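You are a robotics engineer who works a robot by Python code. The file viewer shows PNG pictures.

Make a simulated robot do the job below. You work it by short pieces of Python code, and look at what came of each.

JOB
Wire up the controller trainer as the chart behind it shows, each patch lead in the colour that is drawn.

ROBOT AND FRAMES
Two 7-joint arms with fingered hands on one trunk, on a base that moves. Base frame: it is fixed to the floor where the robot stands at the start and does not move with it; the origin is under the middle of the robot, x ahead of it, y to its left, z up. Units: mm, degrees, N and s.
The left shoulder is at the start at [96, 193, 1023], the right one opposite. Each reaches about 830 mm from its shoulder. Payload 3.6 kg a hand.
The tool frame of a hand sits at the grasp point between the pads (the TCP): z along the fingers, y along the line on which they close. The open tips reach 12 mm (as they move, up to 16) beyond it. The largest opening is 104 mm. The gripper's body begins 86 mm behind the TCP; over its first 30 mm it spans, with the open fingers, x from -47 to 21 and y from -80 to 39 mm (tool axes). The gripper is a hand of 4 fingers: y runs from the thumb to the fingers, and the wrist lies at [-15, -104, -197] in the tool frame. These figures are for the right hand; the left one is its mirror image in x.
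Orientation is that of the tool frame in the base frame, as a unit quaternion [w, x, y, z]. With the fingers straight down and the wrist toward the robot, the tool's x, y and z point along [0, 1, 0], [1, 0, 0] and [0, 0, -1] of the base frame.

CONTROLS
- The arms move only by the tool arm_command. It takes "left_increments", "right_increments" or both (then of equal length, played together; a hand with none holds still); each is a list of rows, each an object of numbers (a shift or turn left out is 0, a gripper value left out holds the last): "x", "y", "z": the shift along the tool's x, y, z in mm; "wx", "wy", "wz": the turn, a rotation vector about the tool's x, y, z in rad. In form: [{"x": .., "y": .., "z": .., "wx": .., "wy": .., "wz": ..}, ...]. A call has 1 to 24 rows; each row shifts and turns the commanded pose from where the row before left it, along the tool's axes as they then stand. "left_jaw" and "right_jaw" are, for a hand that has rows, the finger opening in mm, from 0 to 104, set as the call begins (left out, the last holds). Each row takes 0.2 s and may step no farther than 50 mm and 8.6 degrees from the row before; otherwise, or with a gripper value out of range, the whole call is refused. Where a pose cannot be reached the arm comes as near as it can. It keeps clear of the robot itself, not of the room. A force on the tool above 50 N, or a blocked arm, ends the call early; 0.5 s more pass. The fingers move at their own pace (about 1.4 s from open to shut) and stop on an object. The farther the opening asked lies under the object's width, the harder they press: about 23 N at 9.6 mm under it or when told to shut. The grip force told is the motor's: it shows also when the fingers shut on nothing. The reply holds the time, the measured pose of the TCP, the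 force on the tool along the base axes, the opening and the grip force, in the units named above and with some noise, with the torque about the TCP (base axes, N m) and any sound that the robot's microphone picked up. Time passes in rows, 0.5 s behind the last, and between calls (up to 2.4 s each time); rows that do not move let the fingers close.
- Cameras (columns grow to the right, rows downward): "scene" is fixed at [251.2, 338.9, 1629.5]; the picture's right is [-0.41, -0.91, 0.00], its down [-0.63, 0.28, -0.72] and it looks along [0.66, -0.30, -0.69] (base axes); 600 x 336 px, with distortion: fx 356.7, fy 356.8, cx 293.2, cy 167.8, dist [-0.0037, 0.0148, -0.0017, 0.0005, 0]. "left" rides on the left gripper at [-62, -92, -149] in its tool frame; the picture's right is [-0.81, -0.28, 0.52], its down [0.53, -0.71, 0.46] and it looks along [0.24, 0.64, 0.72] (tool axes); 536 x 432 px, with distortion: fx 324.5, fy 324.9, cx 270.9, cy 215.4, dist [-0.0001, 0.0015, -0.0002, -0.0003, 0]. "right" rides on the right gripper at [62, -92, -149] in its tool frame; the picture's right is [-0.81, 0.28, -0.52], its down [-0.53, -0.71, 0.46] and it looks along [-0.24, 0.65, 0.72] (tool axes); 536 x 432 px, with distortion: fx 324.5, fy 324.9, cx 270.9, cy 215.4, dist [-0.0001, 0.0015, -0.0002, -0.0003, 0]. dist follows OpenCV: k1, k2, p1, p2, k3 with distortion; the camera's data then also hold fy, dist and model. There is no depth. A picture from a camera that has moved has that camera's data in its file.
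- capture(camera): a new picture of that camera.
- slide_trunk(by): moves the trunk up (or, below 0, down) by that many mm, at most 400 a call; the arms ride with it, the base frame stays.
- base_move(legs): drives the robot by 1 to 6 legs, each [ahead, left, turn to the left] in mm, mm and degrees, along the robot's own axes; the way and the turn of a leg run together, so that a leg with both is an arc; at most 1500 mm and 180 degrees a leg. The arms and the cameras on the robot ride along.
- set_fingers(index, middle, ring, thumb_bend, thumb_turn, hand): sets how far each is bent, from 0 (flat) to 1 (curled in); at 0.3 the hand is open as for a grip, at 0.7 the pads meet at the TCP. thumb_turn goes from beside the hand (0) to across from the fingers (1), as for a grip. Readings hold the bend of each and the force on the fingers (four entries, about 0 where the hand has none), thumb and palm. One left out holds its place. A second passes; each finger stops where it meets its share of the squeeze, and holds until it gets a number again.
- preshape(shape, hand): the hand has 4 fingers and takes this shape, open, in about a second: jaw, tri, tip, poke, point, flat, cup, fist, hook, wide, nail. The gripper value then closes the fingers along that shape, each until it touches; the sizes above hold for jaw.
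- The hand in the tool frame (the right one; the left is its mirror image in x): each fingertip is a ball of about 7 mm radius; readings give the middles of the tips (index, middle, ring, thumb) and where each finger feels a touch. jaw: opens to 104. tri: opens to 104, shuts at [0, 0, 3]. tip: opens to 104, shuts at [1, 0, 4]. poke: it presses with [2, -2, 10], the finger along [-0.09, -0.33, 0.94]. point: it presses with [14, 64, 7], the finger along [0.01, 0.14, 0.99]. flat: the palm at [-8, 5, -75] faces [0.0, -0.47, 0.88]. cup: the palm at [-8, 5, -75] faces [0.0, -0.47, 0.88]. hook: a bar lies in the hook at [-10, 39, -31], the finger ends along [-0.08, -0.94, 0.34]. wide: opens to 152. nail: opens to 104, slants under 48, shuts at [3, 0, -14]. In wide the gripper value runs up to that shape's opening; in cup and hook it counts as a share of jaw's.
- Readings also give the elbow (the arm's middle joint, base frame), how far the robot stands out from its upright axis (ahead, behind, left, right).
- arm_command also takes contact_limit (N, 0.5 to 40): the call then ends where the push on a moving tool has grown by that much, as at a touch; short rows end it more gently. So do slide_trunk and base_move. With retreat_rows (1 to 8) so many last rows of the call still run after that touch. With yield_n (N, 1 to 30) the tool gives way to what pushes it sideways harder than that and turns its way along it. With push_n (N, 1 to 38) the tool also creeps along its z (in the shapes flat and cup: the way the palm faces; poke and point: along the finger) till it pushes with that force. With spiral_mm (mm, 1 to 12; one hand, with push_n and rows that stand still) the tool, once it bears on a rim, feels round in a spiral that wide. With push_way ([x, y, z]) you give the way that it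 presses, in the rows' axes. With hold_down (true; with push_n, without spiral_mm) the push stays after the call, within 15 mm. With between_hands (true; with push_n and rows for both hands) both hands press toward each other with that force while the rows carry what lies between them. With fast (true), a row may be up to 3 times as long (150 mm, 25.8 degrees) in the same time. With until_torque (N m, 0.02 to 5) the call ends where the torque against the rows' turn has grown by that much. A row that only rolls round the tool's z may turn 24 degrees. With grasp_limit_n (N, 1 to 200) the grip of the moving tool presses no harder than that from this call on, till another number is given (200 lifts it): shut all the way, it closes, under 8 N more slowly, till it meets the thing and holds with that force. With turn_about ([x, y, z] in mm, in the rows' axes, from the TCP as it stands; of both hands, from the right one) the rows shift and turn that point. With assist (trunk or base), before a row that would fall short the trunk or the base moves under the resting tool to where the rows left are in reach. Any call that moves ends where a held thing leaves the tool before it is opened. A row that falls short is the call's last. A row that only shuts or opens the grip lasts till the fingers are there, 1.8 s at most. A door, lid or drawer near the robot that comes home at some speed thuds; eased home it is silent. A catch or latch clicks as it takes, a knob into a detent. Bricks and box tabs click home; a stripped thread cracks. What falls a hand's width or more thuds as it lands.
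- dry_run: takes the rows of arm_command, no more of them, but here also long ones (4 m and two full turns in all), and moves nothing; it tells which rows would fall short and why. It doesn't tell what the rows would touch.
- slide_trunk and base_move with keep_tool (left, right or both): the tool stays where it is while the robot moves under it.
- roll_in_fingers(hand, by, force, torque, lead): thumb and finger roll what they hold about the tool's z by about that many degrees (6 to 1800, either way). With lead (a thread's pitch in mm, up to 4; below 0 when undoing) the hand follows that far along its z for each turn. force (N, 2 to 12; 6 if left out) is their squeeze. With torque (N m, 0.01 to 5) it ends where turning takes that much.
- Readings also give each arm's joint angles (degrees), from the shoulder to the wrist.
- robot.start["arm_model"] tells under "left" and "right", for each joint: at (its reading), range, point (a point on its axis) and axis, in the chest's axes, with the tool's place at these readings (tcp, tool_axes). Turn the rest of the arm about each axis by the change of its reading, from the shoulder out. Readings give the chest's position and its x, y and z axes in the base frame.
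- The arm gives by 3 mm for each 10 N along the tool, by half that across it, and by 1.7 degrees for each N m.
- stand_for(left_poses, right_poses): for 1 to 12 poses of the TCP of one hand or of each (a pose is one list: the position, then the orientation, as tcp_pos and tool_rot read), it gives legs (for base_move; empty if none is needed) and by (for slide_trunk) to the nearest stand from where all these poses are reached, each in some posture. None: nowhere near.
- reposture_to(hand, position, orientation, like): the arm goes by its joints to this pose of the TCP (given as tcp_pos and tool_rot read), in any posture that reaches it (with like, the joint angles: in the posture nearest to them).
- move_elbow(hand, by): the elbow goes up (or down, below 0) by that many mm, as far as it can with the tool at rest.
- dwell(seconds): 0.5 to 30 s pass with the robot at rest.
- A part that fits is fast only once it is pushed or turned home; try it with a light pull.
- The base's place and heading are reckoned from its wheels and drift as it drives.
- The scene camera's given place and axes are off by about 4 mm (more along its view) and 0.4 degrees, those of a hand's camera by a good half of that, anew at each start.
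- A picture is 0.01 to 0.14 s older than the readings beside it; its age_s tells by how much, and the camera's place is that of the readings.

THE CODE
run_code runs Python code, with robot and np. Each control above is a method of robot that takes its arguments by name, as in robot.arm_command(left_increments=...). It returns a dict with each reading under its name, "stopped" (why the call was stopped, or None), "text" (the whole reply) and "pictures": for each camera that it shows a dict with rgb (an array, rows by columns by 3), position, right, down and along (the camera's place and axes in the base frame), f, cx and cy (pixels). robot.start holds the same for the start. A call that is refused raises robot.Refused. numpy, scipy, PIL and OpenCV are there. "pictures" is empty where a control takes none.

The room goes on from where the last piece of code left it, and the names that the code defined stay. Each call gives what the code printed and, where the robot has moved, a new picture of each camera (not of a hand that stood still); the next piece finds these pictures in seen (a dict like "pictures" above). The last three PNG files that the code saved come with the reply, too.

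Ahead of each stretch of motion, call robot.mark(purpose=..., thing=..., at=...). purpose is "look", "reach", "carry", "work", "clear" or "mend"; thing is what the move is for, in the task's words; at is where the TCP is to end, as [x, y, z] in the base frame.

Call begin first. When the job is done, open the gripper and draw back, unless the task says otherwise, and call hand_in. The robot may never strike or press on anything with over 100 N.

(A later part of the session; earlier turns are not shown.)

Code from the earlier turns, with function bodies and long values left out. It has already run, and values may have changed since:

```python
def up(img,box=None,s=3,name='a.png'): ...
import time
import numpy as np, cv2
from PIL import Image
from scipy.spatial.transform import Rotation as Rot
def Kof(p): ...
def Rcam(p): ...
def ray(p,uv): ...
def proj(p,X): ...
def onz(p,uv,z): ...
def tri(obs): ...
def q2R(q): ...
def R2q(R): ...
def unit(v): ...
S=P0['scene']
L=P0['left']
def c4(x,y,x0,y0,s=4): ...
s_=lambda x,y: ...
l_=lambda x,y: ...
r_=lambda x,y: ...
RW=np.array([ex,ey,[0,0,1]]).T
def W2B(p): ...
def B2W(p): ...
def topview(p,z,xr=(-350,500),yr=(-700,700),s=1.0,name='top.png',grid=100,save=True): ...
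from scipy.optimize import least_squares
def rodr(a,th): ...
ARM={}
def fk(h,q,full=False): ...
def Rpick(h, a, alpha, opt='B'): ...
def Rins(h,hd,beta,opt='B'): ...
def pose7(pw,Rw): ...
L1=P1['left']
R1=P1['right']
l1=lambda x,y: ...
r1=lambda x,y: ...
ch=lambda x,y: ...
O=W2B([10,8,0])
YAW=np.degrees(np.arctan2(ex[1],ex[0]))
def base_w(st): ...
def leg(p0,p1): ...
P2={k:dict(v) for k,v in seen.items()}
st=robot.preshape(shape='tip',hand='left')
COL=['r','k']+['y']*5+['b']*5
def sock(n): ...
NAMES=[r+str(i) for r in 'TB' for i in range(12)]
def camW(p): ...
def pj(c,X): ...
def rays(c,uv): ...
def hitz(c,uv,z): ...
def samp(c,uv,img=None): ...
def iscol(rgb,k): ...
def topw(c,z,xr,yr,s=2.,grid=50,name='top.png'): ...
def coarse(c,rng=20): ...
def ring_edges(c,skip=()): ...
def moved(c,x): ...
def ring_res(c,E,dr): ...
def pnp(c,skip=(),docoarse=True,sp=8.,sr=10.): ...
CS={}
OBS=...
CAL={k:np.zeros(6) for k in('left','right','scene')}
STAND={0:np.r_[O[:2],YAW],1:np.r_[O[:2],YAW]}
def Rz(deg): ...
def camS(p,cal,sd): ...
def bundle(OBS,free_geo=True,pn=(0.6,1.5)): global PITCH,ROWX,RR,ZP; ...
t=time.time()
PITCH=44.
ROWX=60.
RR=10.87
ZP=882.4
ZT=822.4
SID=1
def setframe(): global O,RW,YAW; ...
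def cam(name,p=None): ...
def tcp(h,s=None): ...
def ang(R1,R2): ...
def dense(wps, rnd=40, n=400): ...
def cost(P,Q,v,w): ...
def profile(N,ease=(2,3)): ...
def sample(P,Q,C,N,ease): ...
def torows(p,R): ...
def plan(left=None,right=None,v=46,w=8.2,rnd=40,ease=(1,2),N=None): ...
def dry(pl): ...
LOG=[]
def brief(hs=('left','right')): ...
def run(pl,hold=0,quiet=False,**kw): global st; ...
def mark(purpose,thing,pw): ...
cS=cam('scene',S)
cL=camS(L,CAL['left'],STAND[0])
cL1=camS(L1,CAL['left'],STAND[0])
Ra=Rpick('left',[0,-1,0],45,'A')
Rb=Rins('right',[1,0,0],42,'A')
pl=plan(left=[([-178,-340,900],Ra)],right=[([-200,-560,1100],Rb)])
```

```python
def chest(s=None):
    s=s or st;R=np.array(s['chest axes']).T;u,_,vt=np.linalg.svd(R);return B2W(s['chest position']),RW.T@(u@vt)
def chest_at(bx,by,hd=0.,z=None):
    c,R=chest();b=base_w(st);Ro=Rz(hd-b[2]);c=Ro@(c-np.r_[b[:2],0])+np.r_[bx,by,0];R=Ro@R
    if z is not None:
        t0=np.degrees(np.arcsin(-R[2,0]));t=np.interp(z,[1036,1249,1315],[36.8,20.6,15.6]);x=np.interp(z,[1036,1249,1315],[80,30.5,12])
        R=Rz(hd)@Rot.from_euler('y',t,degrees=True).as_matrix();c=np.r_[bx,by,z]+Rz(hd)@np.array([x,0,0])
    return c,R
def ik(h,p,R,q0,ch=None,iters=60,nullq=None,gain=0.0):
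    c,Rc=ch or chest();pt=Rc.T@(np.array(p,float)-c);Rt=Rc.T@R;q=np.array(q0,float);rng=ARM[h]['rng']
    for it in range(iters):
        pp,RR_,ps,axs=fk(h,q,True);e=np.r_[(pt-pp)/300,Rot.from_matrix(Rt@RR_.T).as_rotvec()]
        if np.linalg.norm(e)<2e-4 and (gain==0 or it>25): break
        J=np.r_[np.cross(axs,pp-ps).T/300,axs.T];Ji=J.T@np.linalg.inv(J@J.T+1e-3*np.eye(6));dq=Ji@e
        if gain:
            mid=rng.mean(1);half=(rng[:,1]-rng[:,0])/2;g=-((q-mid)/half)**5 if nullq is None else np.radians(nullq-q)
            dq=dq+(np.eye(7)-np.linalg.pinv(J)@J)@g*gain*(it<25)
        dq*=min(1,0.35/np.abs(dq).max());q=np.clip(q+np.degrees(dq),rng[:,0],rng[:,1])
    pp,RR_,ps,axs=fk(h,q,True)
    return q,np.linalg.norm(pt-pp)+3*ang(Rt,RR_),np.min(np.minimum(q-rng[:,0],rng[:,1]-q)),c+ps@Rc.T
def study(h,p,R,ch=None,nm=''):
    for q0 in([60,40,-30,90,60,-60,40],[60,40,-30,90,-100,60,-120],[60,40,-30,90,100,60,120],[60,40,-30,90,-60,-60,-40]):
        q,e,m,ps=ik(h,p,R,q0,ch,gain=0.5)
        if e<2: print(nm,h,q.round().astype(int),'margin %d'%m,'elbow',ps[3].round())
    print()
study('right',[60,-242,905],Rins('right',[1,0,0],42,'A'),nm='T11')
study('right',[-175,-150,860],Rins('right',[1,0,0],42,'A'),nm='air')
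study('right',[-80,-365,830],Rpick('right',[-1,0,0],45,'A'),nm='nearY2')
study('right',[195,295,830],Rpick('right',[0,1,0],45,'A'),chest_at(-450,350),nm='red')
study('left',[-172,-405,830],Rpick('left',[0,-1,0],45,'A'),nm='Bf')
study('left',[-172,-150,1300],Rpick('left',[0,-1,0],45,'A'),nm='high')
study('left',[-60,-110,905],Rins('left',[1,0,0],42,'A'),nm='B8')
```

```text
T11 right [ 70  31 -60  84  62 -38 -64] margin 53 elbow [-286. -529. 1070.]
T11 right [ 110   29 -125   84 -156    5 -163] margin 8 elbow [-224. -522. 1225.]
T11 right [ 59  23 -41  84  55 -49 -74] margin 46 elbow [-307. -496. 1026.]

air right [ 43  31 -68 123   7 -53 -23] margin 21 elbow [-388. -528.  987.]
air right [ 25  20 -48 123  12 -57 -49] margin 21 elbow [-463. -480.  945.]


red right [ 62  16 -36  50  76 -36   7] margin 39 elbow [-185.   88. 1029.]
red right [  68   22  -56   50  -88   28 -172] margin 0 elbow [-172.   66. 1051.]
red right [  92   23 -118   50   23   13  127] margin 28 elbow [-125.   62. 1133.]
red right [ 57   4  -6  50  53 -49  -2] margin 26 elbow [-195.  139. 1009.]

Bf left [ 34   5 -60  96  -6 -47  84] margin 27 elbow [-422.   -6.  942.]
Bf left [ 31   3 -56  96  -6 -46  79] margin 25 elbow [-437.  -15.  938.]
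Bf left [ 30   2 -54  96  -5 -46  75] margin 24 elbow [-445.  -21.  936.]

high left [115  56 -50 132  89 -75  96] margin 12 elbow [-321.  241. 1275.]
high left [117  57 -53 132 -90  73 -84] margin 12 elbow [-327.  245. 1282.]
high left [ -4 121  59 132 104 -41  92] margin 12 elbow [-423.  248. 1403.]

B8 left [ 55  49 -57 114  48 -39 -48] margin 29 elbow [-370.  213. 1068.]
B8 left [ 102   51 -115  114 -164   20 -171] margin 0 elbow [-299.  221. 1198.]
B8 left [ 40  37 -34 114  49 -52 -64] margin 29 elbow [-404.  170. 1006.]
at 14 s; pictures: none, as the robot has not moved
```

```python
pw=[-200,-550,990]
q,e,m,ps=ik('right',pw,Rb,[60,40,-30,90,60,-60,40],gain=0.5);print(q,e,m,ps[3])
mark('reach','second plug of the blue lead',pw)
st=robot.reposture_to(hand='right',position=[float(v) for v in W2B(pw)],orientation=R2q(RW@Rb),like=[float(v) for v in q])
print(st['stopped']);brief()
pl=plan(left=[([-172,-365,885],Ra)]);r=dry(pl)
```

```text
[ 112.46  111.58 -110.85  123.25  127.92  -37.27 -121.35] 4.920944462509594e-06 20.74656100279772 [-595.89 -691.87 1229.18]
None
left p [ -65.6   55.6 1233.7] F [-0.5  0.7 -0.2] w 103.9 g 0.1 q [  97   47  -31  109   63 -114   38]
right p [-200.4 -550.   990.5] F [-0.1 -0.2 -0.3] w 103.7 g 0.0 q [ 108  112 -107  124  130  -36 -123]
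dry N=14: every row is in reach
left fingertips at the last pose, as now bent (base frame): [[680.0, 111.0, 884.0], [697.0, 183.0, 912.0], [711.0, 193.0, 906.0], [637.0, 221.0, 884.0]]
at 20 s; pictures: scene, right
```

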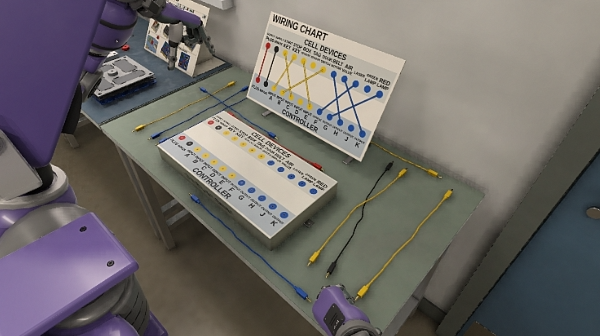

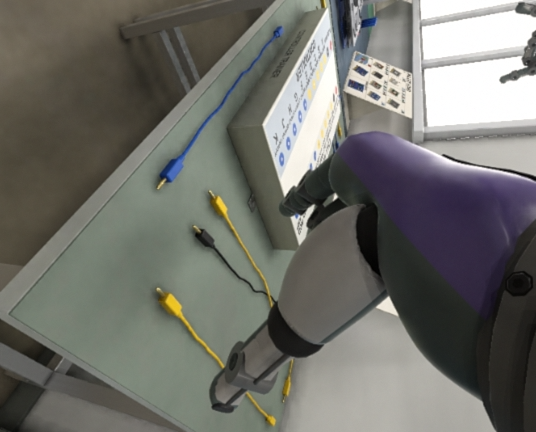

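```python
mark('reach','right plug of the blue lead',[-172,-405,830])
pl=plan(left=[([-172,-375,880],Ra)])
run(pl,left_jaw=34)
print(st['left_fingertips'],st['left_bend'],st['left_elbow'],B2W(st['left_elbow']))
pr=robot.capture(camera='right')['pictures']['right']
up(pr['rgb'],(60,0,400,330),3,'r.png')
up(st['pictures']['left']['rgb'],(150,120,450,420),3,'l.png')
```

```text
["left joints allow a turn about the tool's z of: [340.0, -90.0]"]
left p [-171.3 -377.2  881.6] F [ 0.5  0.4 -0.1] w 36.1 g 0.0 q [ 46  14 -69 108  -1 -56  95]
  err [ 0.7 -2.2  1.6] 0.41 t 23.0
[[-0.1, 24.2, 4.0], [8.8, -4.4, -47.3], [25.1, -7.0, -56.3], [0.1, -25.1, 3.0]] [0.57, 0.93, 0.95, 0.57, 1.0] [970.1, 501.3, 966.7] [-369.72   44.07  966.7 ]
Traceback (most recent call last):
  File "code17", line 8, in <module>
    up(st['pictures']['left']['rgb'],(150,120,450,420),3,'l.png')
       ~~~~~~~~~~~~~~^^^^^^^^
KeyError: 'left'
at 23 s; pictures: scene, left, r.png
```

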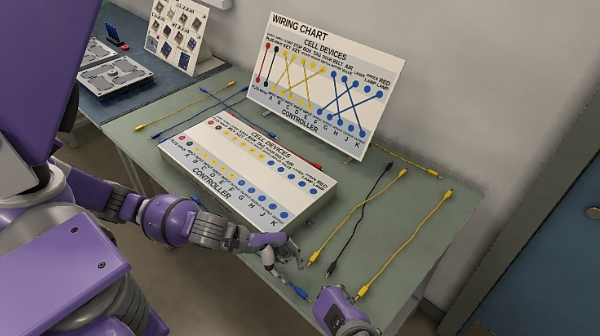

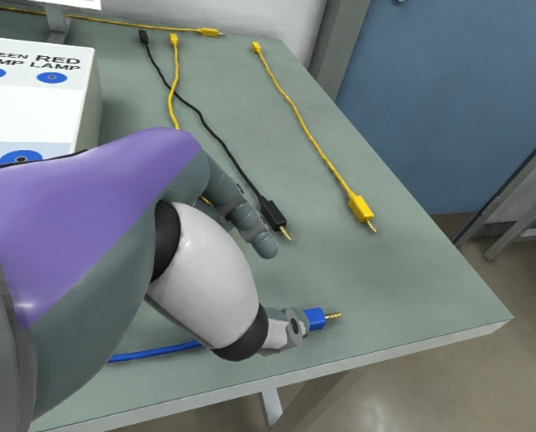

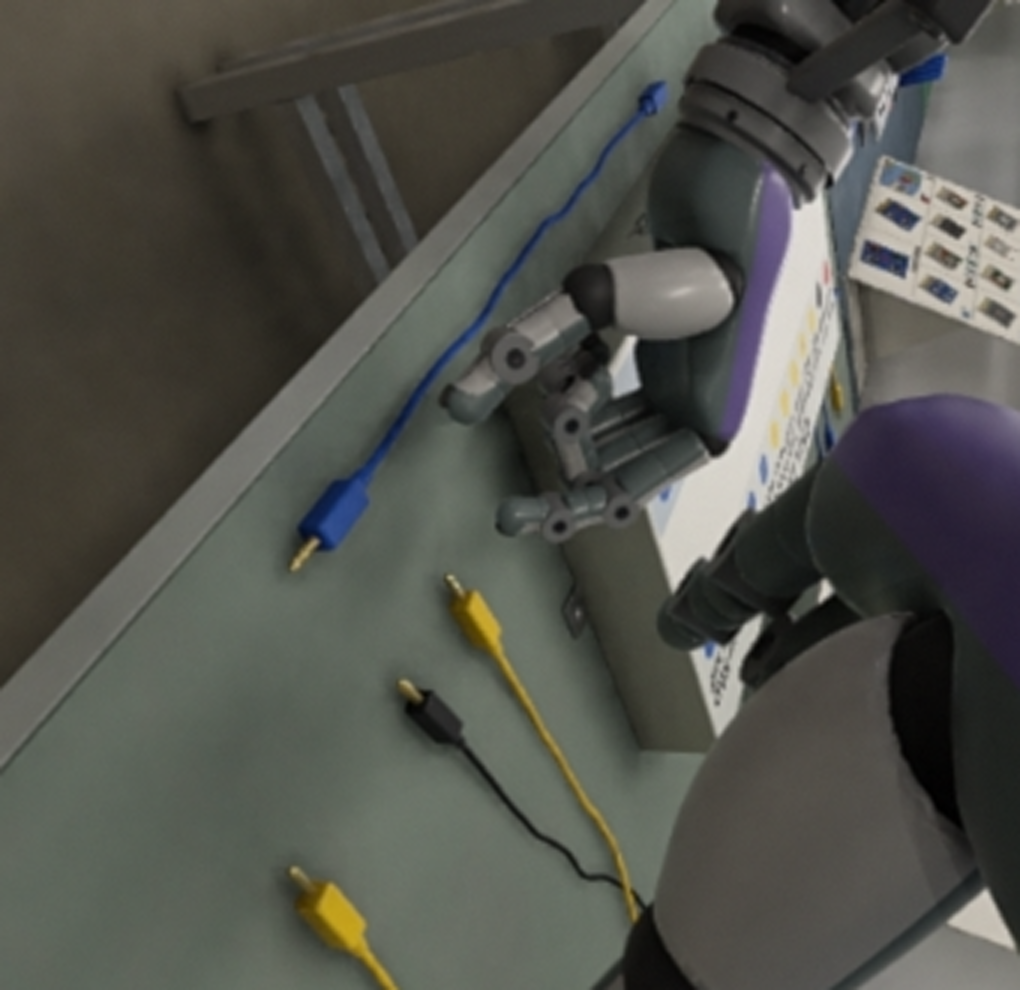

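```python
def snap(name,n=1):
    ps=[robot.capture(camera=name)['pictures'][name] for i in range(n)]
    p=dict(ps[-1])
    if n>1:
        p['rgb']=np.mean([q['rgb'] for q in ps],0).round().astype('u1')
        for k in('position','right','down','along'): p[k]=np.mean([q[k] for q in ps],0)
    return cam(name,p)
def crop(c,ctr,r=40,s=8,grid=10):
    u0=int(round(ctr[0]))-r;v0=int(round(ctr[1]))-r
    M=np.array([[1/s,0,u0+0.5/s-0.5],[0,1/s,v0+0.5/s-0.5]])
    im=cv2.warpAffine(c['rgb'],M,(2*r*s,2*r*s),flags=cv2.INTER_CUBIC|cv2.WARP_INVERSE_MAP)
    f=lambda uv:(np.array(uv)-[u0,v0]+0.5)*s-0.5
    if grid:
        for u in range((u0//grid+1)*grid,u0+2*r,grid):
            x=int(f((u,0))[0]);cv2.line(im,(x,0),(x,6),(255,0,255),1);cv2.putText(im,str(u),(x-12,18),0,0.4,(255,0,255),1)
        for v in range((v0//grid+1)*grid,v0+2*r,grid):
            y=int(f((0,v))[1]);cv2.line(im,(0,y),(6,y),(255,0,255),1);cv2.putText(im,str(v),(8,y+4),0,0.4,(255,0,255),1)
    return im,f
def show(ims,name='v.png'):
    H=max(i.shape[0] for i in ims);Image.fromarray(np.hstack([np.pad(i,((0,H-i.shape[0]),(0,4),(0,0))) for i in ims])).save(name)
cl=snap('left',3);cr=snap('right',3)
a,_=crop(cl,(315,318),35,10);b,_=crop(cr,(170,172),35,10);show([a,b])
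r=[robot.capture(camera='left') for i in range(4)]
print([x['pictures']['left']['position'] for x in r],[x['pictures']['left']['along']*1000 for x in r]);print(r[0].keys())
```

```text
[array([ 677.3,  271. , 1030.3]), array([ 677.3,  271. , 1030.3]), array([ 677.3,  271. , 1030.3]), array([ 677.3,  271. , 1030.3])] [array([ -80.5, -727.4, -681.5]), array([ -80.5, -727.4, -681.5]), array([ -80.5, -727.4, -681.5]), array([ -80.5, -727.4, -681.5])]
dict_keys(['stopped', 'text', 'taken', 'pictures'])
at 23 s; pictures: v.png
```

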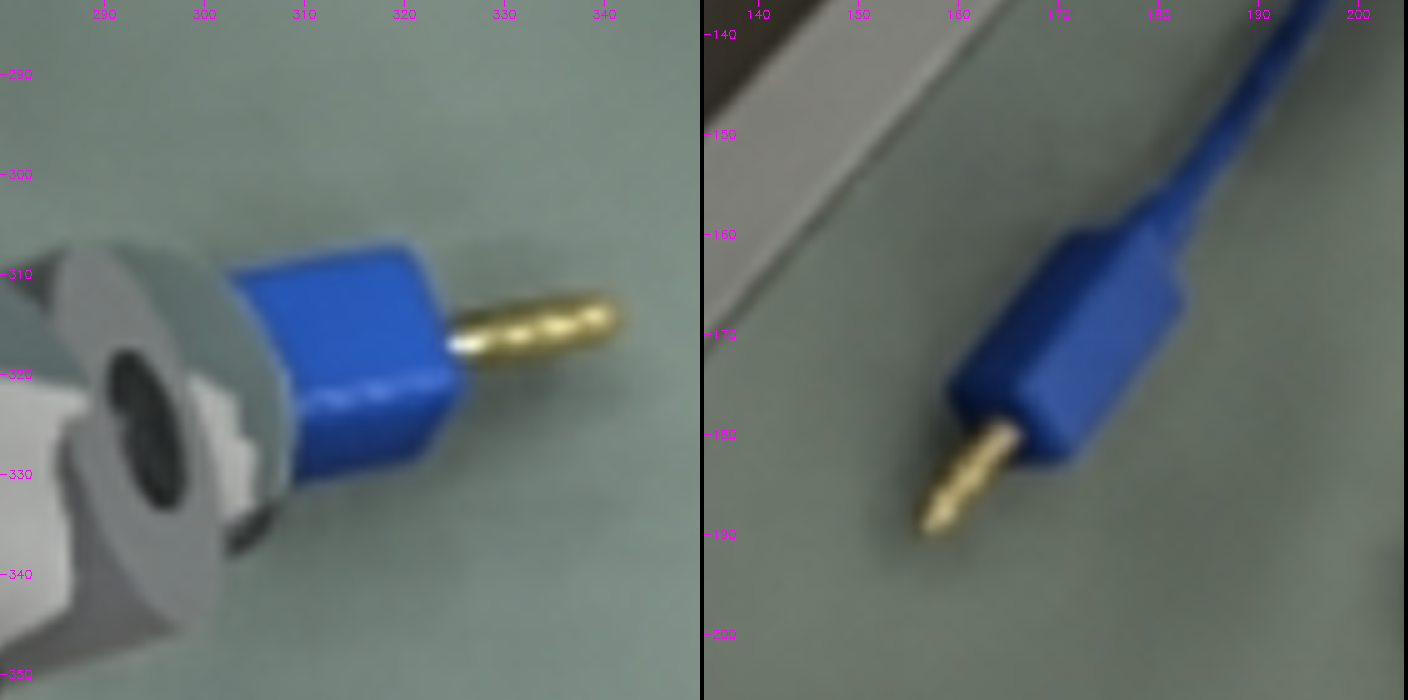

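```python
from scipy.spatial import ConvexHull
DIM=dict(hw=6.0,LB=30.,LP=17.5,rp=2.0)
def model(D=None):
    D=D or DIM;hw,LB,LP,rp=D['hw'],D['LB'],D['LP'],D['rp'];e=0.7;B=[]
    for sx in(-1,1):
        for sy in(-1,1):
            for z,sz in((0,-1),(-LB,1)):
                B+=[[sx*hw,sy*(hw-e),z+sz*e],[sx*(hw-e),sy*hw,z+sz*e],[sx*(hw-e),sy*(hw-e),z]]
    a=np.linspace(0,2*np.pi,16,endpoint=False);ring=lambda r,z:np.c_[r*np.cos(a),r*np.sin(a),np.full(16,z)]
    Pn=np.vstack([ring(rp*.9,0),ring(rp,LP*.5),ring(rp*.92,LP-2),ring(rp*.65,LP-.6),[[0,0,LP]]])
    Rl=np.vstack([ring(4,-LB),ring(2.2,-LB-12),ring(2.2,-LB-25)])
    return np.array(B),Pn,Rl
def isplug(v,k):
    r,g,b=v[...,0],v[...,1],v[...,2]
    if k=='b': return (b>1.45*r+6)&(b>1.25*g+3)
    if k=='y': return (r>1.55*b+12)&(g>1.3*b+8)
    if k=='r': return (r>1.6*g+10)&(r>1.6*b+10)
    if k=='k': return (v.max(-1)<85)&(g<r+6)
    if k=='pin': return (r>1.13*b+6)&(r>0.97*g)
def hull(c,X):
    uv=pj(c,X);h=ConvexHull(uv).vertices;return h,uv[h]
def inside(poly,uv,m): 
    pl=poly.astype('f4');return np.array([cv2.pointPolygonTest(pl,(float(u),float(v)),True)>-m for u,v in uv])
def plug_edges(c,t,R,k,D=None,rng=4.,mask=None):
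    M=model(D);Hs=[hull(c,t+m@R.T) for m in M];out=[];H,Wd=c['rgb'].shape[:2]
    for part in(0,1):
        h,poly=Hs[part];idx=[];nrm=[];uvs=[];acc=0.3
        for i in range(len(h)):
            j=(i+1)%len(h);d=poly[j]-poly[i];l=np.linalg.norm(d)
            while acc<l:
                f=acc/l;idx.append((h[i],h[j],f));nrm.append(np.array([d[1],-d[0]])/l);uvs.append(poly[i]+f*d);acc+=1.0 if part else 1.3
            acc-=l
        uvs=np.array(uvs);nrm=np.array(nrm)
        keep=~inside(Hs[1-part][1],uvs,2.0)&~inside(Hs[2][1],uvs,2.0)&(uvs[:,0]>6)&(uvs[:,0]<Wd-7)&(uvs[:,1]>6)&(uvs[:,1]<H-7)
        if mask is not None: keep&=~mask[np.clip(uvs[:,1].round().astype(int),0,H-1),np.clip(uvs[:,0].round().astype(int),0,Wd-1)]
        ts=np.arange(-rng-2.5,rng+2.51,0.25);v=samp(c,uvs[:,None]+nrm[:,None]*ts[None,:,None]);kk='pin' if part else k
        isin=isplug(v,kk)
        vv=v if not part else np.concatenate([v*0.5,2*(v[...,:1]-v[...,2:])],-1)
        for i in np.where(keep)[0]:
            g=np.linalg.norm(vv[i,6:]-vv[i,:-6],axis=1);g=np.r_[np.zeros(3),g,np.zeros(3)];best=None
            for j in range(10,len(ts)-10):
                if g[j]>=g[j-1] and g[j]>g[j+1] and g[j]>12 and isin[i,j-(4 if part else 6)] and not isin[i,j+8]:
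                    sc=g[j]/(1+0.25*abs(ts[j]))
                    if best is None or sc>best[0]: best=(sc,j)
            if best:
                j=best[1];w=np.maximum(g[j-3:j+4]-0.6*g[j],0);te=(w*ts[j-3:j+4]).sum()/w.sum()
                out.append((part,*idx[i],*nrm[i],*(uvs[i]+te*nrm[i])))
    return np.array(out).reshape(-1,8)
def edge_res(c,t,R,E,D=None):
    M=model(D);res=np.zeros(len(E))
    for part in(0,1):
        s=E[:,0]==part;e=E[s]
        if len(e):
            X=M[part][e[:,1].astype(int)]*(1-e[:,3:4])+M[part][e[:,2].astype(int)]*e[:,3:4]
            res[s]=((pj(c,t+X@R.T)-e[:,6:8])*e[:,4:6]).sum(1)
    return res
def fitplug(cs,t,R,k,prior=None,dims=False,rngs=(5,3,2,1.5),masks=None,shift=0.):
    t=np.array(t,float);D=dict(DIM);masks=masks or [None]*len(cs);off=np.zeros((len(cs),3))
    for rg in rngs:
        cc=[moved(c,np.r_[o,0,0,0]) for c,o in zip(cs,off)]
        Es=[plug_edges(c,t,R,k,D,rg,m) for c,m in zip(cc,masks)]
        def un(x):
            d=dict(D)
            if dims: d=dict(hw=D['hw']+x[6],LB=D['LB']+x[7],LP=D['LP']+x[8],rp=D['rp']+x[9])
            return t+x[:3],R@Rot.from_rotvec(x[3:6]/30).as_matrix(),d,off+(x[10:].reshape(-1,3) if shift else 0)
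        def f(x):
            tt,RR_,d,of=un(x);r=np.concatenate([edge_res(moved(c,np.r_[o,0,0,0]),tt,RR_,E,d) for c,E,o in zip(cs,Es,of)])/0.5
            r=np.sign(r)*np.sqrt(np.log1p(r*r))
            return np.r_[r,x*0.05,prior(tt,RR_) if prior else [],(of.ravel()/shift) if shift else []]
        x=least_squares(f,np.zeros(10+3*len(cs)),max_nfev=30).x;t,R,D,off=un(x)
    cc=[moved(c,np.r_[o,0,0,0]) for c,o in zip(cs,off)]
    res=[edge_res(c,t,R,E,D) for c,E in zip(cc,Es)]
    return dict(t=t,R=R,D=D,E=Es,cs=cc,off=off,n=[int((abs(r)<0.6).sum()) for r in res],nall=[len(r) for r in res],tip=t+R[:,2]*D['LP'])
def showfit(F,name='v.png',s=None,extra=None):
    ims=[]
    for c,E in zip(F['cs'],F['E']):
        M=model(F['D']);uv=pj(c,F['t']+np.vstack(M[:2])@F['R'].T);ctr=(uv.max(0)+uv.min(0))/2;r=int((uv.max(0)-uv.min(0)).max()/2+14)
        sc=s or max(3,int(260/r));im,f=crop(c,ctr,r,sc)
        for m in M[:2]: cv2.polylines(im,[(f(hull(c,F['t']+m@F['R'].T)[1])*16).astype('i4')],True,(0,255,0),1,cv2.LINE_AA,4)
        for e in E: cv2.circle(im,tuple(int(v) for v in f(e[6:8]).round()),1,(255,0,0),-1)
        if extra is not None:
            for X in extra: cv2.drawMarker(im,tuple(int(v) for v in f(pj(c,X)).round()),(0,255,255),0,12,1)
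        ims.append(im)
    show(ims,name)
def Rflat(a): a=unit(a);y=unit(np.cross([0,0,-1.],a));return np.array([np.cross(y,a),y,a]).T
def triw(obs):
    A=np.zeros((3,3));b=np.zeros(3);rs=[(c['pos'],rays(c,uv)) for c,uv in obs]
    for o,d in rs: M=np.eye(3)-np.outer(d,d);A+=M;b+=M@o
    X=np.linalg.solve(A,b);return X,[round(float(np.linalg.norm(np.cross(X-o,d))),1) for o,d in rs]
tip,e=triw([(cl,(342,314)),(cr,(156.5,190.2))]);print(tip,e,hitz(cl,(342,314),ZT+6),hitz(cr,(156.5,190.2),ZT+6))
F=fitplug([cl,cr],tip+[0,17.5,0],Rflat([0,-1,0]),'b',dims=True,shift=1.0,rngs=(5,4,3,2,1.5))
print(F['t'],F['R'][:,2],F['R'][:,0],F['D'],F['n'],F['nall'],F['off']);showfit(F)
```

```text
[-172.48 -439.83  824.93] [0.2, 0.2] [-174.2  -437.59  828.4 ] [-174.82 -442.75  828.4 ]
[-172.5  -422.75  824.97] [-0.01 -1.    0.01] [0.06 0.01 1.  ] {'hw': np.float64(5.669815143167017), 'LB': np.float64(29.007449020488433), 'LP': np.float64(16.501013628013776), 'rp': np.float64(1.1046339428080008)} [63, 54] [66, 56] [[ 0.05 -0.02 -0.07]
 [-0.05  0.02  0.07]]
at 23 s; pictures: v.png
```

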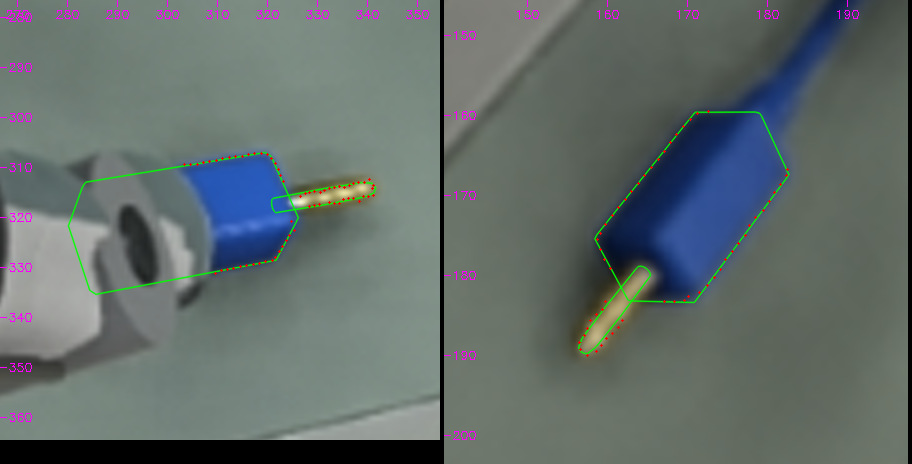

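```python
DIM=dict(hw=5.8,LB=29.3,LP=17.,rp=1.5)
PIN=np.array([0,-0.4,3.6]);GB=19.
a=unit(np.r_[F['R'][:2,2],0]);Ra=Rpick('left',a,45,'A')
g=F['t']-GB*a;g[2]=826.
p_g=g-Ra@PIN
run(plan(left=[(p_g+[0,0,8],Ra)],v=25),left_jaw=28)
run(plan(left=[(p_g+[0,0,-4],Ra)],v=2,ease=(0,0)),contact_limit=2.5)
print(st['text'])
p,R=tcp('left');print([p+R@np.array(t) for t in st['left_fingertips']])
cr=snap('right',2);up(cr['rgb'],(120,80,280,240),6,'r.png')
```

```text
["left joints allow a turn about the tool's z of: [340.0, -80.0]"]
left p [-171.4 -400.3  835.5] F [-0.2 -0.  -0.3] w 25.7 g 0.1 q [ 44  10 -70  98  -5 -48  97]
  err [ 0.3  0.9 -1. ] 0.66 t 24.2
STOPPED stopped in row 5 (left hand): the force on the tool changed by as much as was asked; the commanded pose now lies on the row's line, as far along as the tool got
['left_touch: [-, -, -, [4.6, -24.1, 11.5]]', "left joints allow a turn about the tool's z of: [340.0, -80.0]", "stopped in row 5 (left hand): the force on the tool changed by as much as was asked; the commanded pose now lies on the row's line, as far along as the tool got"]
left p [-170.3 -400.5  831.4] F [ 0.6 -0.4 -0.2] w 28.4 g 0.0 q [ 43  10 -70  97  -6 -47  97]
  err [1.5 0.7 6.9] 0.32 t 25.7
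time: 25.7
left_tcp_pos: [629.4, 153.0, 831.4]
left_tool_rot: [0.069, 0.908, 0.166, -0.379]
left_ft_force: [-0.2, -0.7, -0.2]
left_wrist_torque: [-0.01, 0.02, -0.02]
left_gripper_width: 28.4
left_grasp_force: 0.0
left_shape: tip
left_bend: [0.59, 0.93, 0.95, 0.59, 1.0]
left_finger forces: [0.1, 0.0, 0.0, 0.0, 0.7, 0.0]
left_fingertips: [[-1.1, 20.7, 3.6], [8.8, -4.4, -47.3], [25.1, -7.0, -56.3], [-1.6, -22.4, 3.5]]
left_touch: [-, -, -, [4.6, -24.1, 11.5]]
left_joint angles: [43.4, 9.5, -70.2, 97.0, -5.7, -47.2, 96.7]
left_elbow: [943.4, 500.8, 961.8]
right_tcp_pos: [479.3, 126.1, 990.5]
right_tool_rot: [0.296, 0.525, 0.772, -0.202]
right_ft_force: [-0.4, -0.3, -0.2]
right_wrist_torque: [0.01, 0.01, 0.0]
right_gripper_width: 103.7
right_grasp_force: 0.0
right_shape: tip
right_bend: [0.3, 0.93, 0.95, 0.3, 0.97]
right_finger forces: [0.0, 0.0, 0.1, 0.1, 0.0, 0.0]
right_fingertips: [[1.0, 57.9, 1.8], [-9.3, -3.7, -46.1], [-24.3, -6.8, -55.1], [-0.3, -60.5, 0.9]]
right_joint angles: [111.2, 111.5, -109.9, 123.3, 128.7, -37.0, -122.0]
right_elbow: [203.7, 443.5, 1230.5]
left joints allow a turn about the tool's z of: [340.0, -80.0]
trunk travel left (down, up): [-469.0, 67.0]
robot x, y, heading: [675.4, 585.7, -68.3]
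stands out: [433.0, 260.0, 278.0, 579.0]
chest position: [687.0, 558.6, 1249.1]
chest axes: [[0.3471, -0.8693, -0.352], [0.9287, 0.3708, -0.0001], [0.1306, -0.3269, 0.936]]
stopped in row 5 (left hand): the force on the tool changed by as much as was asked; the commanded pose now lies on the row's line, as far along as the tool got
[array([-149.65, -404.08,  829.64]), array([-174.16, -360.6 ,  858.41]), array([-176.53, -342.71,  853.16]), array([-192.75, -403.79,  830.09])]
at 26 s; pictures: scene, left, r.png
```

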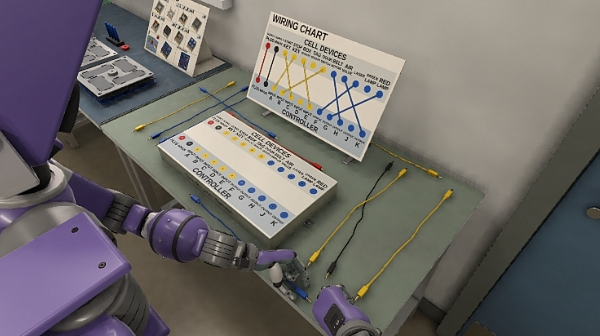

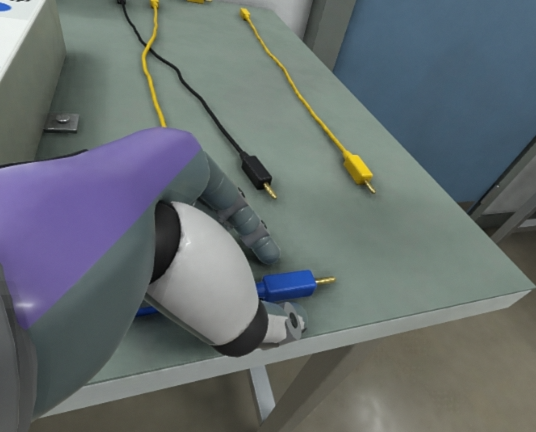

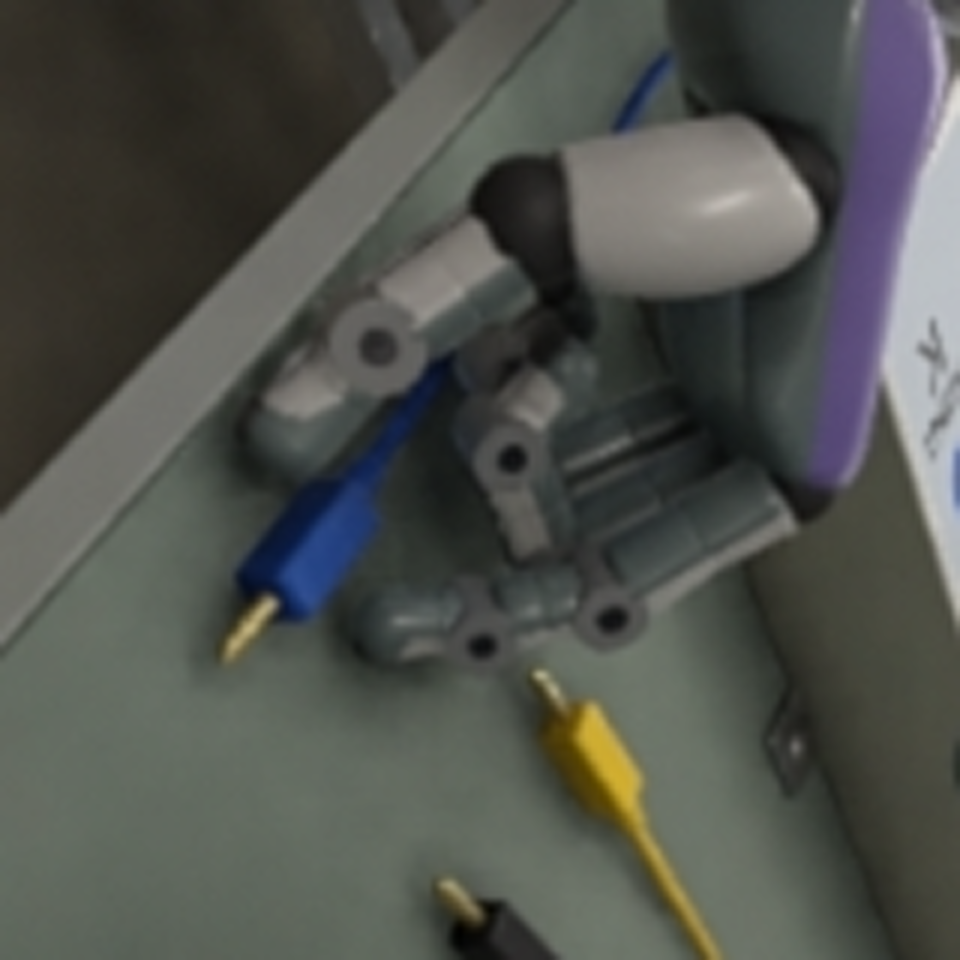

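```python
ZT=820.
def still(h,n=1,**kw):
    global st
    st=robot.arm_command(**{h+'_increments':[dict(x=0.)]*n},**kw);LOG.append((SID,st))
    print(st['stopped'],'w',st[h+'_gripper_width'],'g',st[h+'_grasp_force'],'tips',st[h+'_fingertips'][0],st[h+'_fingertips'][3],'touch',st.get(h+'_touch'),st[h+'_finger forces']);brief([h])
mark('reach','right plug of the blue lead',tcp('left')[0])
still('left',1,left_jaw=0)
cl=snap('left',2);cr=snap('right',2)
F=fitplug([cl,cr],F['t'],F['R'],'b',shift=1.0)
p,R=tcp('left');print(F['t'],F['R'][:,2],F['R'][:,0],F['n'],F['off'],'in hand',R.T@(F['t']-p),R.T@F['R'][:,2]);showfit(F)
```

```text
None w 6.9 g 9.8 tips [-0.7, 10.1, 4.7] [-0.1, -11.2, 3.0] touch [[-0.1, 4.3, 3.9], None, None, [-0.8, -6.9, 3.1]] [10.4, 0.0, 0.0, 0.1, 10.9, 0.0]
left p [-170.  -400.5  831.3] F [ 0.2 -1.2  1.3] w 6.9 g 9.8 q [ 43  10 -70  97  -6 -47  97]
[-172.43 -422.21  825.4 ] [-0.04 -1.    0.01] [-0.06  0.01  1.  ] [65, 46] [[-0.08  0.21 -0.23]
 [ 0.08 -0.21  0.23]] in hand [-11.1   -2.15  19.61] [-0.71 -0.03  0.7 ]
at 27 s; pictures: scene, left, v.png
```

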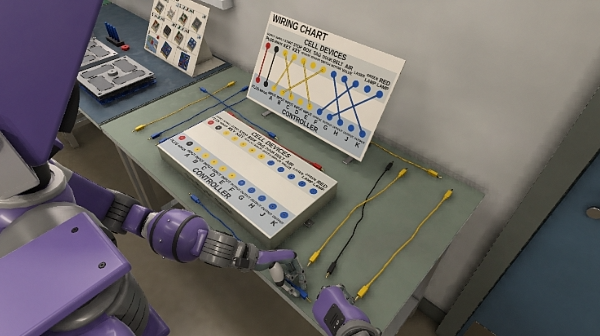

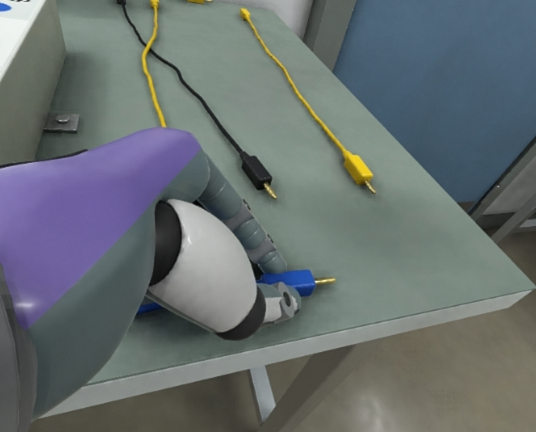

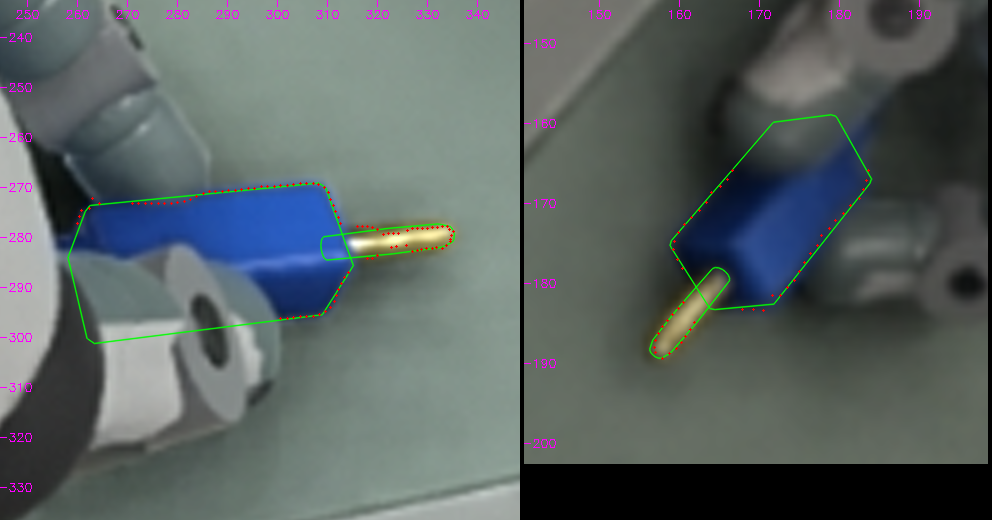

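```python
p,R=tcp('left')
pl=plan(left=[(p+[0,0,40],R),([-172,-345,1225],R)],right=[([-235,-470,960],Rb),([-265,-330,890],Rb)],v=22,ease=(4,5))
dry(pl)
mark('carry','blue lead',[-172,-345,1225])
run(pl,right_jaw=50)
print(st['left_fingertips'],st.get('left_touch'))
```

```text
dry N=23: right hand would fall short: row 15, 16, 18 (row 15: joint 4 at its end (1 is at the shoulder); short by 8.0 mm and 0.0 degrees; the last pose is in reach with the trunk moved by 50.0 mm; with assist the robot looks for a place from which the rows are in reach)
left fingertips at the last pose, as now bent (base frame): [[677.0, 166.0, 1224.0], [716.0, 196.0, 1256.0], [731.0, 205.0, 1251.0], [670.0, 187.0, 1224.0]]
right fingertips at the last pose, as now bent (base frame): [[715.0, 288.0, 888.0], [649.0, 289.0, 931.0], [648.0, 282.0, 948.0], [606.0, 244.0, 888.0]]
['left_touch: [[-1.0, 4.7, 3.8], -, -, [-0.8, -5.9, 3.6]]', 'right hand out of reach, approached as far as the arm can: row 15 (row 15: joint 4 at its end (1 is at the shoulder); short by 14.0 mm and 0.0 degrees)', "left joints allow a turn about the tool's z of: [80.0, -70.0]", "right joints allow a turn about the tool's z of: [0.0, -10.0]"]
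left p [-174.2 -364.7 1109. ] F [ 0.  -0.4  0.6] w 7.0 g 10.3 q [ 69   5 -56 129  23 -94  95]
right p [-248.2 -407.1  928.9] F [ 0.9 -0.1 -0.8] w 49.0 g 0.0 q [ 115  101 -139  144   38  -13  -41]
  err [  -2.2  -19.7 -116. ] 0.0 t 30.9
  err [ 16.8 -77.1  38.9] 0.09 t 30.9
[[-0.7, 10.1, 4.7], [8.6, -1.6, -58.7], [26.1, -5.2, -65.9], [-0.1, -11.2, 3.0]] [[-1.0, 4.7, 3.8], None, None, [-0.8, -5.9, 3.6]]
at 31 s; pictures: scene, right, left
```

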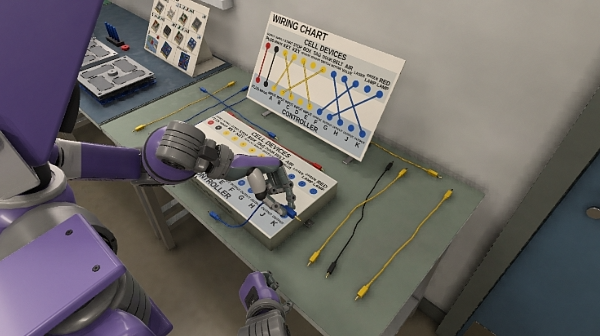

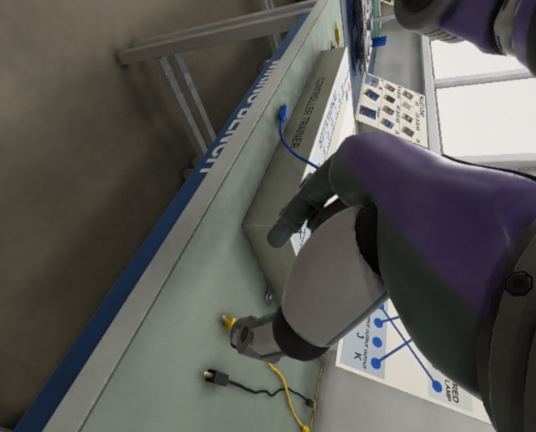

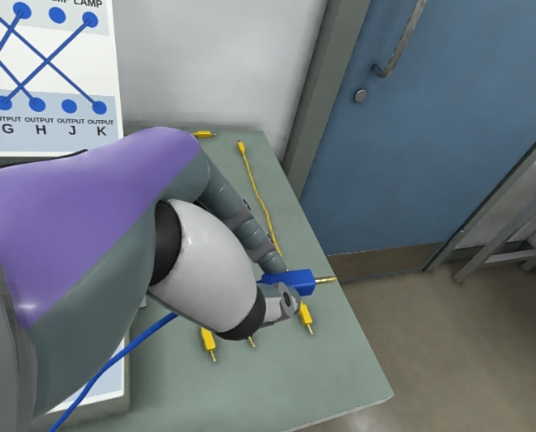

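```python
def dry(pl):
    kw={}
    for h in('left','right'):
        if h in pl:
            p,R=pl[h+'_path']
            if len(p)>25:
                ix=np.round(np.linspace(0,len(p)-1,25)).astype(int);p=p[ix];R=R[ix]
            kw[h+'_increments']=torows(p,R)
    r=robot.dry_run(**kw);tx=[l for l in r['text'].split('\n') if 'fingertips at' not in l];ok=tx[0].startswith('every row is in reach')
    if not ok or len(tx)>1: print('dry N=%d:'%pl['N'],tx)
    return ok
def go(pl,**kw):
    if not dry(pl): raise RuntimeError('not in reach')
    return run(pl,**kw)
cs=snap('scene',3);cr=snap('right',2);cl=snap('left',2)
a,_=crop(cs,(245,205),65,6);b,_=crop(cr,(300,135),50,7);show([a,b])
def inhand(h,c,k,t0=None,R0=None,others=(),sy=0.5,**kw):
    p,R=tcp(h)
    if t0 is None: t0,R0=HELD[h]
    tips=np.array(st[h+'_fingertips']);m=p+R@(tips[0]+tips[3])/2
    def prior(t,Rp):
        d=Rp.T@(m-t);return np.array([(d[1]-YOFF[h])/sy,d[0]/5,(Rp[:,0]@R[:,1])/0.15,(Rp[:,2]@R[:,1])/0.15])
    F=fitplug([c]+list(others),p+R@t0,R@R0,k,prior=prior,**kw)
    F['th']=R.T@(F['t']-p);F['Rh']=R.T@F['R'];F['pinch']=F['R'].T@(m-F['t']);ax=F['Rh'][:,2]
    print(h,'tip in hand',(F['th']+ax*DIM['LP']).round(1),'beta %.1f skew %.1f roll %.1f'%(np.degrees(np.arctan2(abs(ax[0]),ax[2])),np.degrees(np.arcsin(ax[1])),np.degrees(np.arcsin(F['Rh'][1,0]))),'pinch in plug',F['pinch'].round(1),F['n'],F['nall'])
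    return F
YOFF={'left':0.,'right':0.}
s_prev=LOG[-2][1];p,R=tcp('left',s_prev);HELD={'left':(R.T@(F['t']-p),R.T@F['R'])};print(HELD)
F1=inhand('left',cl,'b');F2=inhand('left',cl,'b',sy=10);showfit(F1,'f.png')
```

```text
{'left': (array([-11.1 ,  -2.15,  19.61]), array([[-0.7 ,  0.07, -0.71],
       [-0.06, -1.  , -0.03],
       [-0.71,  0.02,  0.7 ]]))}
left tip in hand [-24.5  -3.1  32.4] beta 47.9 skew -3.7 roll -2.0 pinch in plug [  5.   -0.3 -20.1] [78] [101]
left tip in hand [-24.7  -3.7  31. ] beta 46.6 skew -2.8 roll -3.4 pinch in plug [  2.9  -1.5 -19.4] [74] [99]
at 32 s; pictures: v.png, f.png
```

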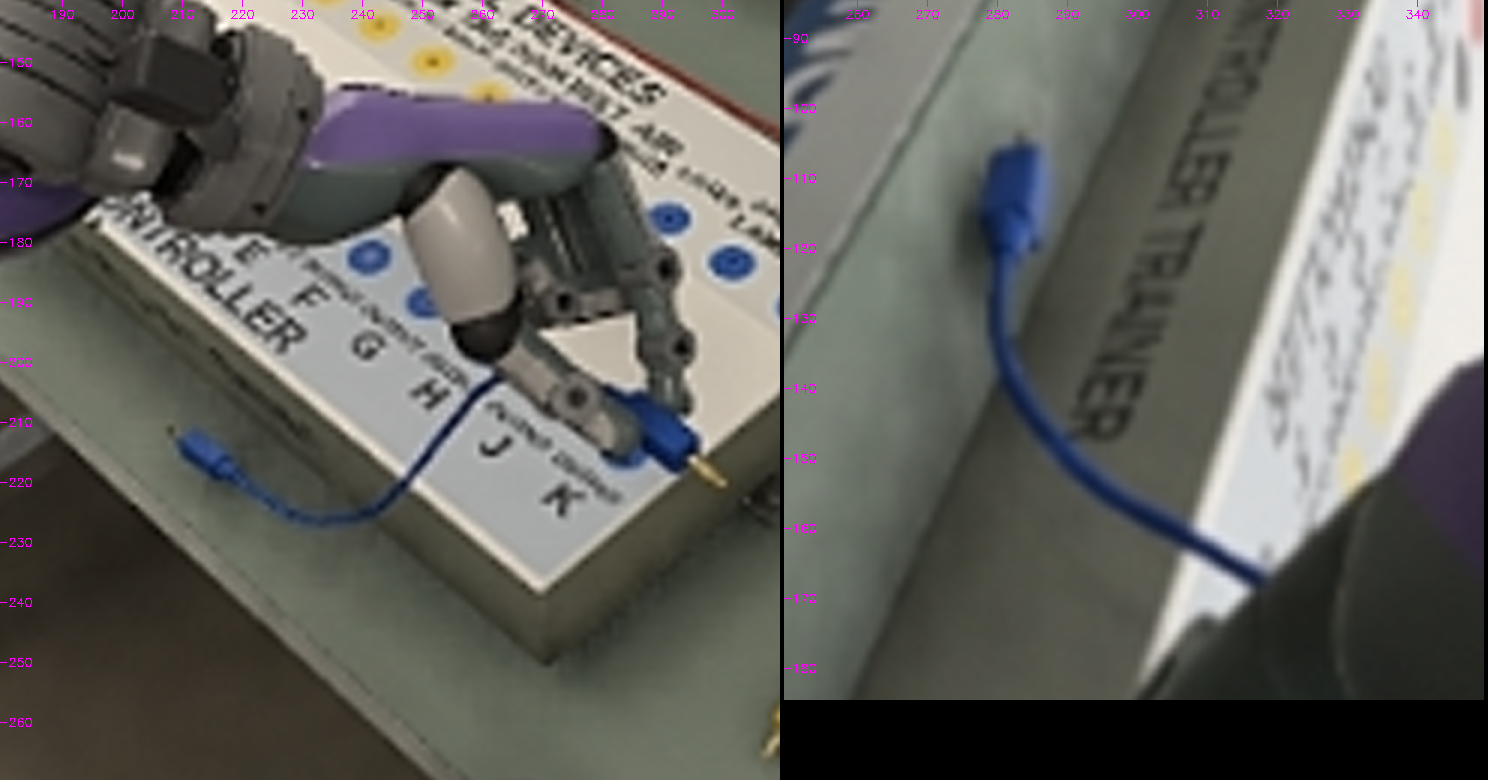

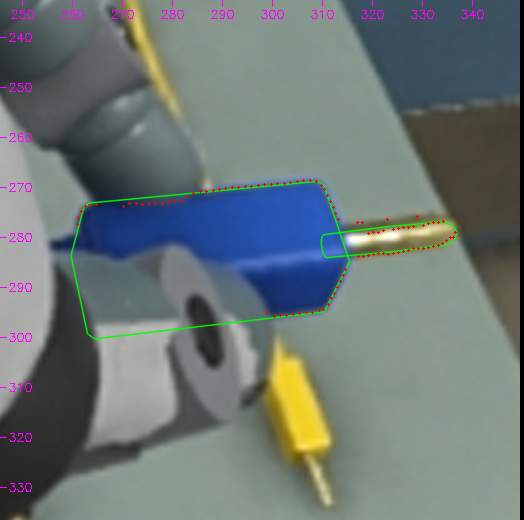

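```python
p,R=tcp('left')
mark('carry','blue lead',[-175,-265,1222])
pl=plan(left=[([-175,-265,1222],R)],right=[([-240,-300,900],Rb),([-245,-200,875],Rb)],v=20,ease=(3,5))
go(pl)
cs=snap('scene',1);cr=snap('right',1)
a,_=crop(cs,(235,205),80,5);b,_=crop(cr,(230,250),130,3,20);show([a,b])
```

```text
dry N=15: ['right hand would fall short: row 3, 5, 7 (row 3: joint 3, 4 at its end (1 is at the shoulder); short by 16.0 mm and 0.0 degrees; another posture of the arm reaches the last pose; with assist the robot looks for a place from which the rows are in reach)']
Traceback (most recent call last):
  File "code24", line 5, in <module>
    go(pl)
    ~~^^^^
  File "code23", line 14, in go
    if not dry(pl): raise RuntimeError('not in reach')
                    ^^^^^^^^^^^^^^^^^^^^^^^^^^^^^^^^^^
RuntimeError: not in reach
at 32 s; pictures: scene
```

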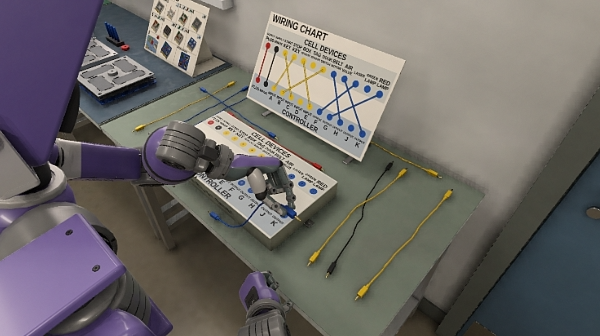

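```python
print(B2W(st['right_elbow']))
p,R=tcp('right')
for q0 in ([20,40,-50,140,30,-60,-50],):
    q,e,m,ps=ik('right',p,R,q0,gain=0.3);print(q,e,m,ps[3])
    q,e,m,ps=ik('right',[-245,-200,875],R,q0,gain=0.3);print(q,e,m,ps[3])
mark('reach','second plug of the blue lead',[-245,-200,875])
st=robot.move_elbow(hand='right',by=-170);print(st['stopped']);brief();print(B2W(st['right_elbow']))
p,R=tcp('left')
pl=plan(left=[([-175,-265,1222],R)],right=[([-235,-300,890],Rb),([-240,-200,875],Rb)],v=20,ease=(3,5))
print(dry(pl))
```

```text
[-544.63 -698.65 1217.4 ]
[ 31.89  98.28 -61.89 144.   -25.21 -11.2   26.27] 1.4456499566269343 0.0 [-495.68 -701.87 1263.37]
[ 14.66  33.67 -47.46 138.78   6.86 -55.48 -42.95] 1.5259883159020586e-07 5.216601527211623 [-515.06 -544.6   969.36]
None
left p [-174.2 -365.  1108.7] F [-0.4  0.1  0.3] w 7.0 g 10.6 q [ 69   5 -56 129  23 -94  95]
right p [-248.1 -407.1  928.9] F [-0.8  0.4 -0.1] w 49.0 g 0.0 q [ 115  101 -139  144   38  -13  -41]
[-544.63 -698.65 1217.4 ]
dry N=15: ['right hand would fall short: row 3 (row 3: joint 3, 4 at its end (1 is at the shoulder); short by 8.0 mm and 0.0 degrees; another posture of the arm reaches the last pose; with assist the robot looks for a place from which the rows are in reach)']
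False
at 32 s; pictures: scene
```

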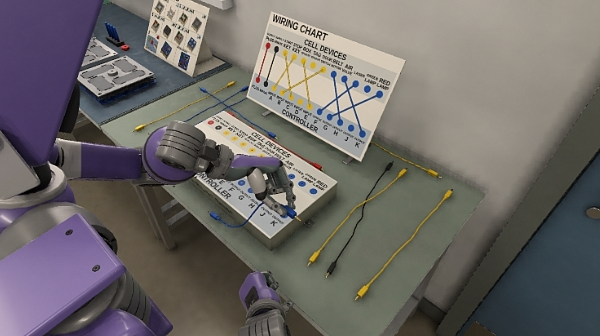

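```python
p,R=tcp('left')
for via,end in [([-215,-370,880],[-230,-205,870]),([-205,-380,900],[-225,-205,870]),([-225,-350,865],[-235,-205,865])]:
    pl=plan(left=[([-175,-265,1222],R)],right=[(via,Rb),(end,Rb)],v=20,ease=(3,5))
    print(via,end,dry(pl))
print(snap('right')['pos'], hitz(cr,(283.5,104),ZT+6),hitz(cs,(208.3,211.3),ZT+6))
```

```text
[-215, -370, 880] [-230, -205, 870] True
[-205, -380, 900] [-225, -205, 870] True
[-225, -350, 865] [-235, -205, 865] True
[-394.82 -501.06 1002.06] [-175.01  -45.8   826.  ] [-171.48  -40.68  826.  ]
at 32 s; pictures: scene
```

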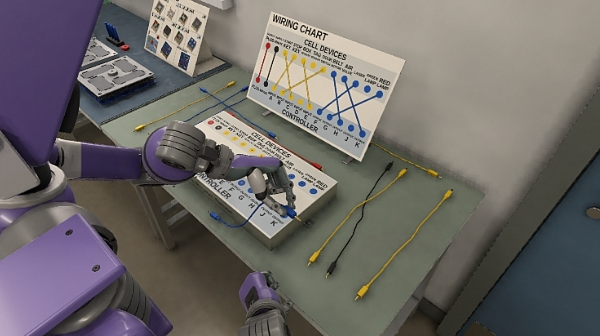

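```python
mark('carry','blue lead',[-175,-265,1222])
pl=plan(left=[([-175,-265,1222],R)],right=[([-225,-350,865],Rb),([-235,-215,865],Rb)],v=20,ease=(3,5))
go(pl)
cs=snap('scene',1);cr=snap('right',1)
a,_=crop(cs,(235,205),80,5);b,_=crop(cr,(230,250),130,3,20);show([a,b])
```

```text
['left_touch: [[-2.0, 5.4, 4.0], -, -, [-1.9, -6.7, 2.6]]', "left joints allow a turn about the tool's z of: [260.0, -70.0]", "right joints allow a turn about the tool's z of: [160.0, -70.0]"]
left p [-174.2 -266.6 1221.3] F [ 0.4  0.3 -0.6] w 7.9 g 10.6 q [  88   20  -40  136   54 -100  102]
right p [-235.5 -215.2  864.8] F [-0.2 -0.2  0. ] w 49.2 g 0.0 q [  83   44 -120  137  -17  -55   27]
  err [ 0.8 -1.6 -0.7] 0.0 t 35.6
  err [-0.5 -0.2 -0.2] 0.12 t 35.6
at 36 s; pictures: scene, right, left, v.png
```

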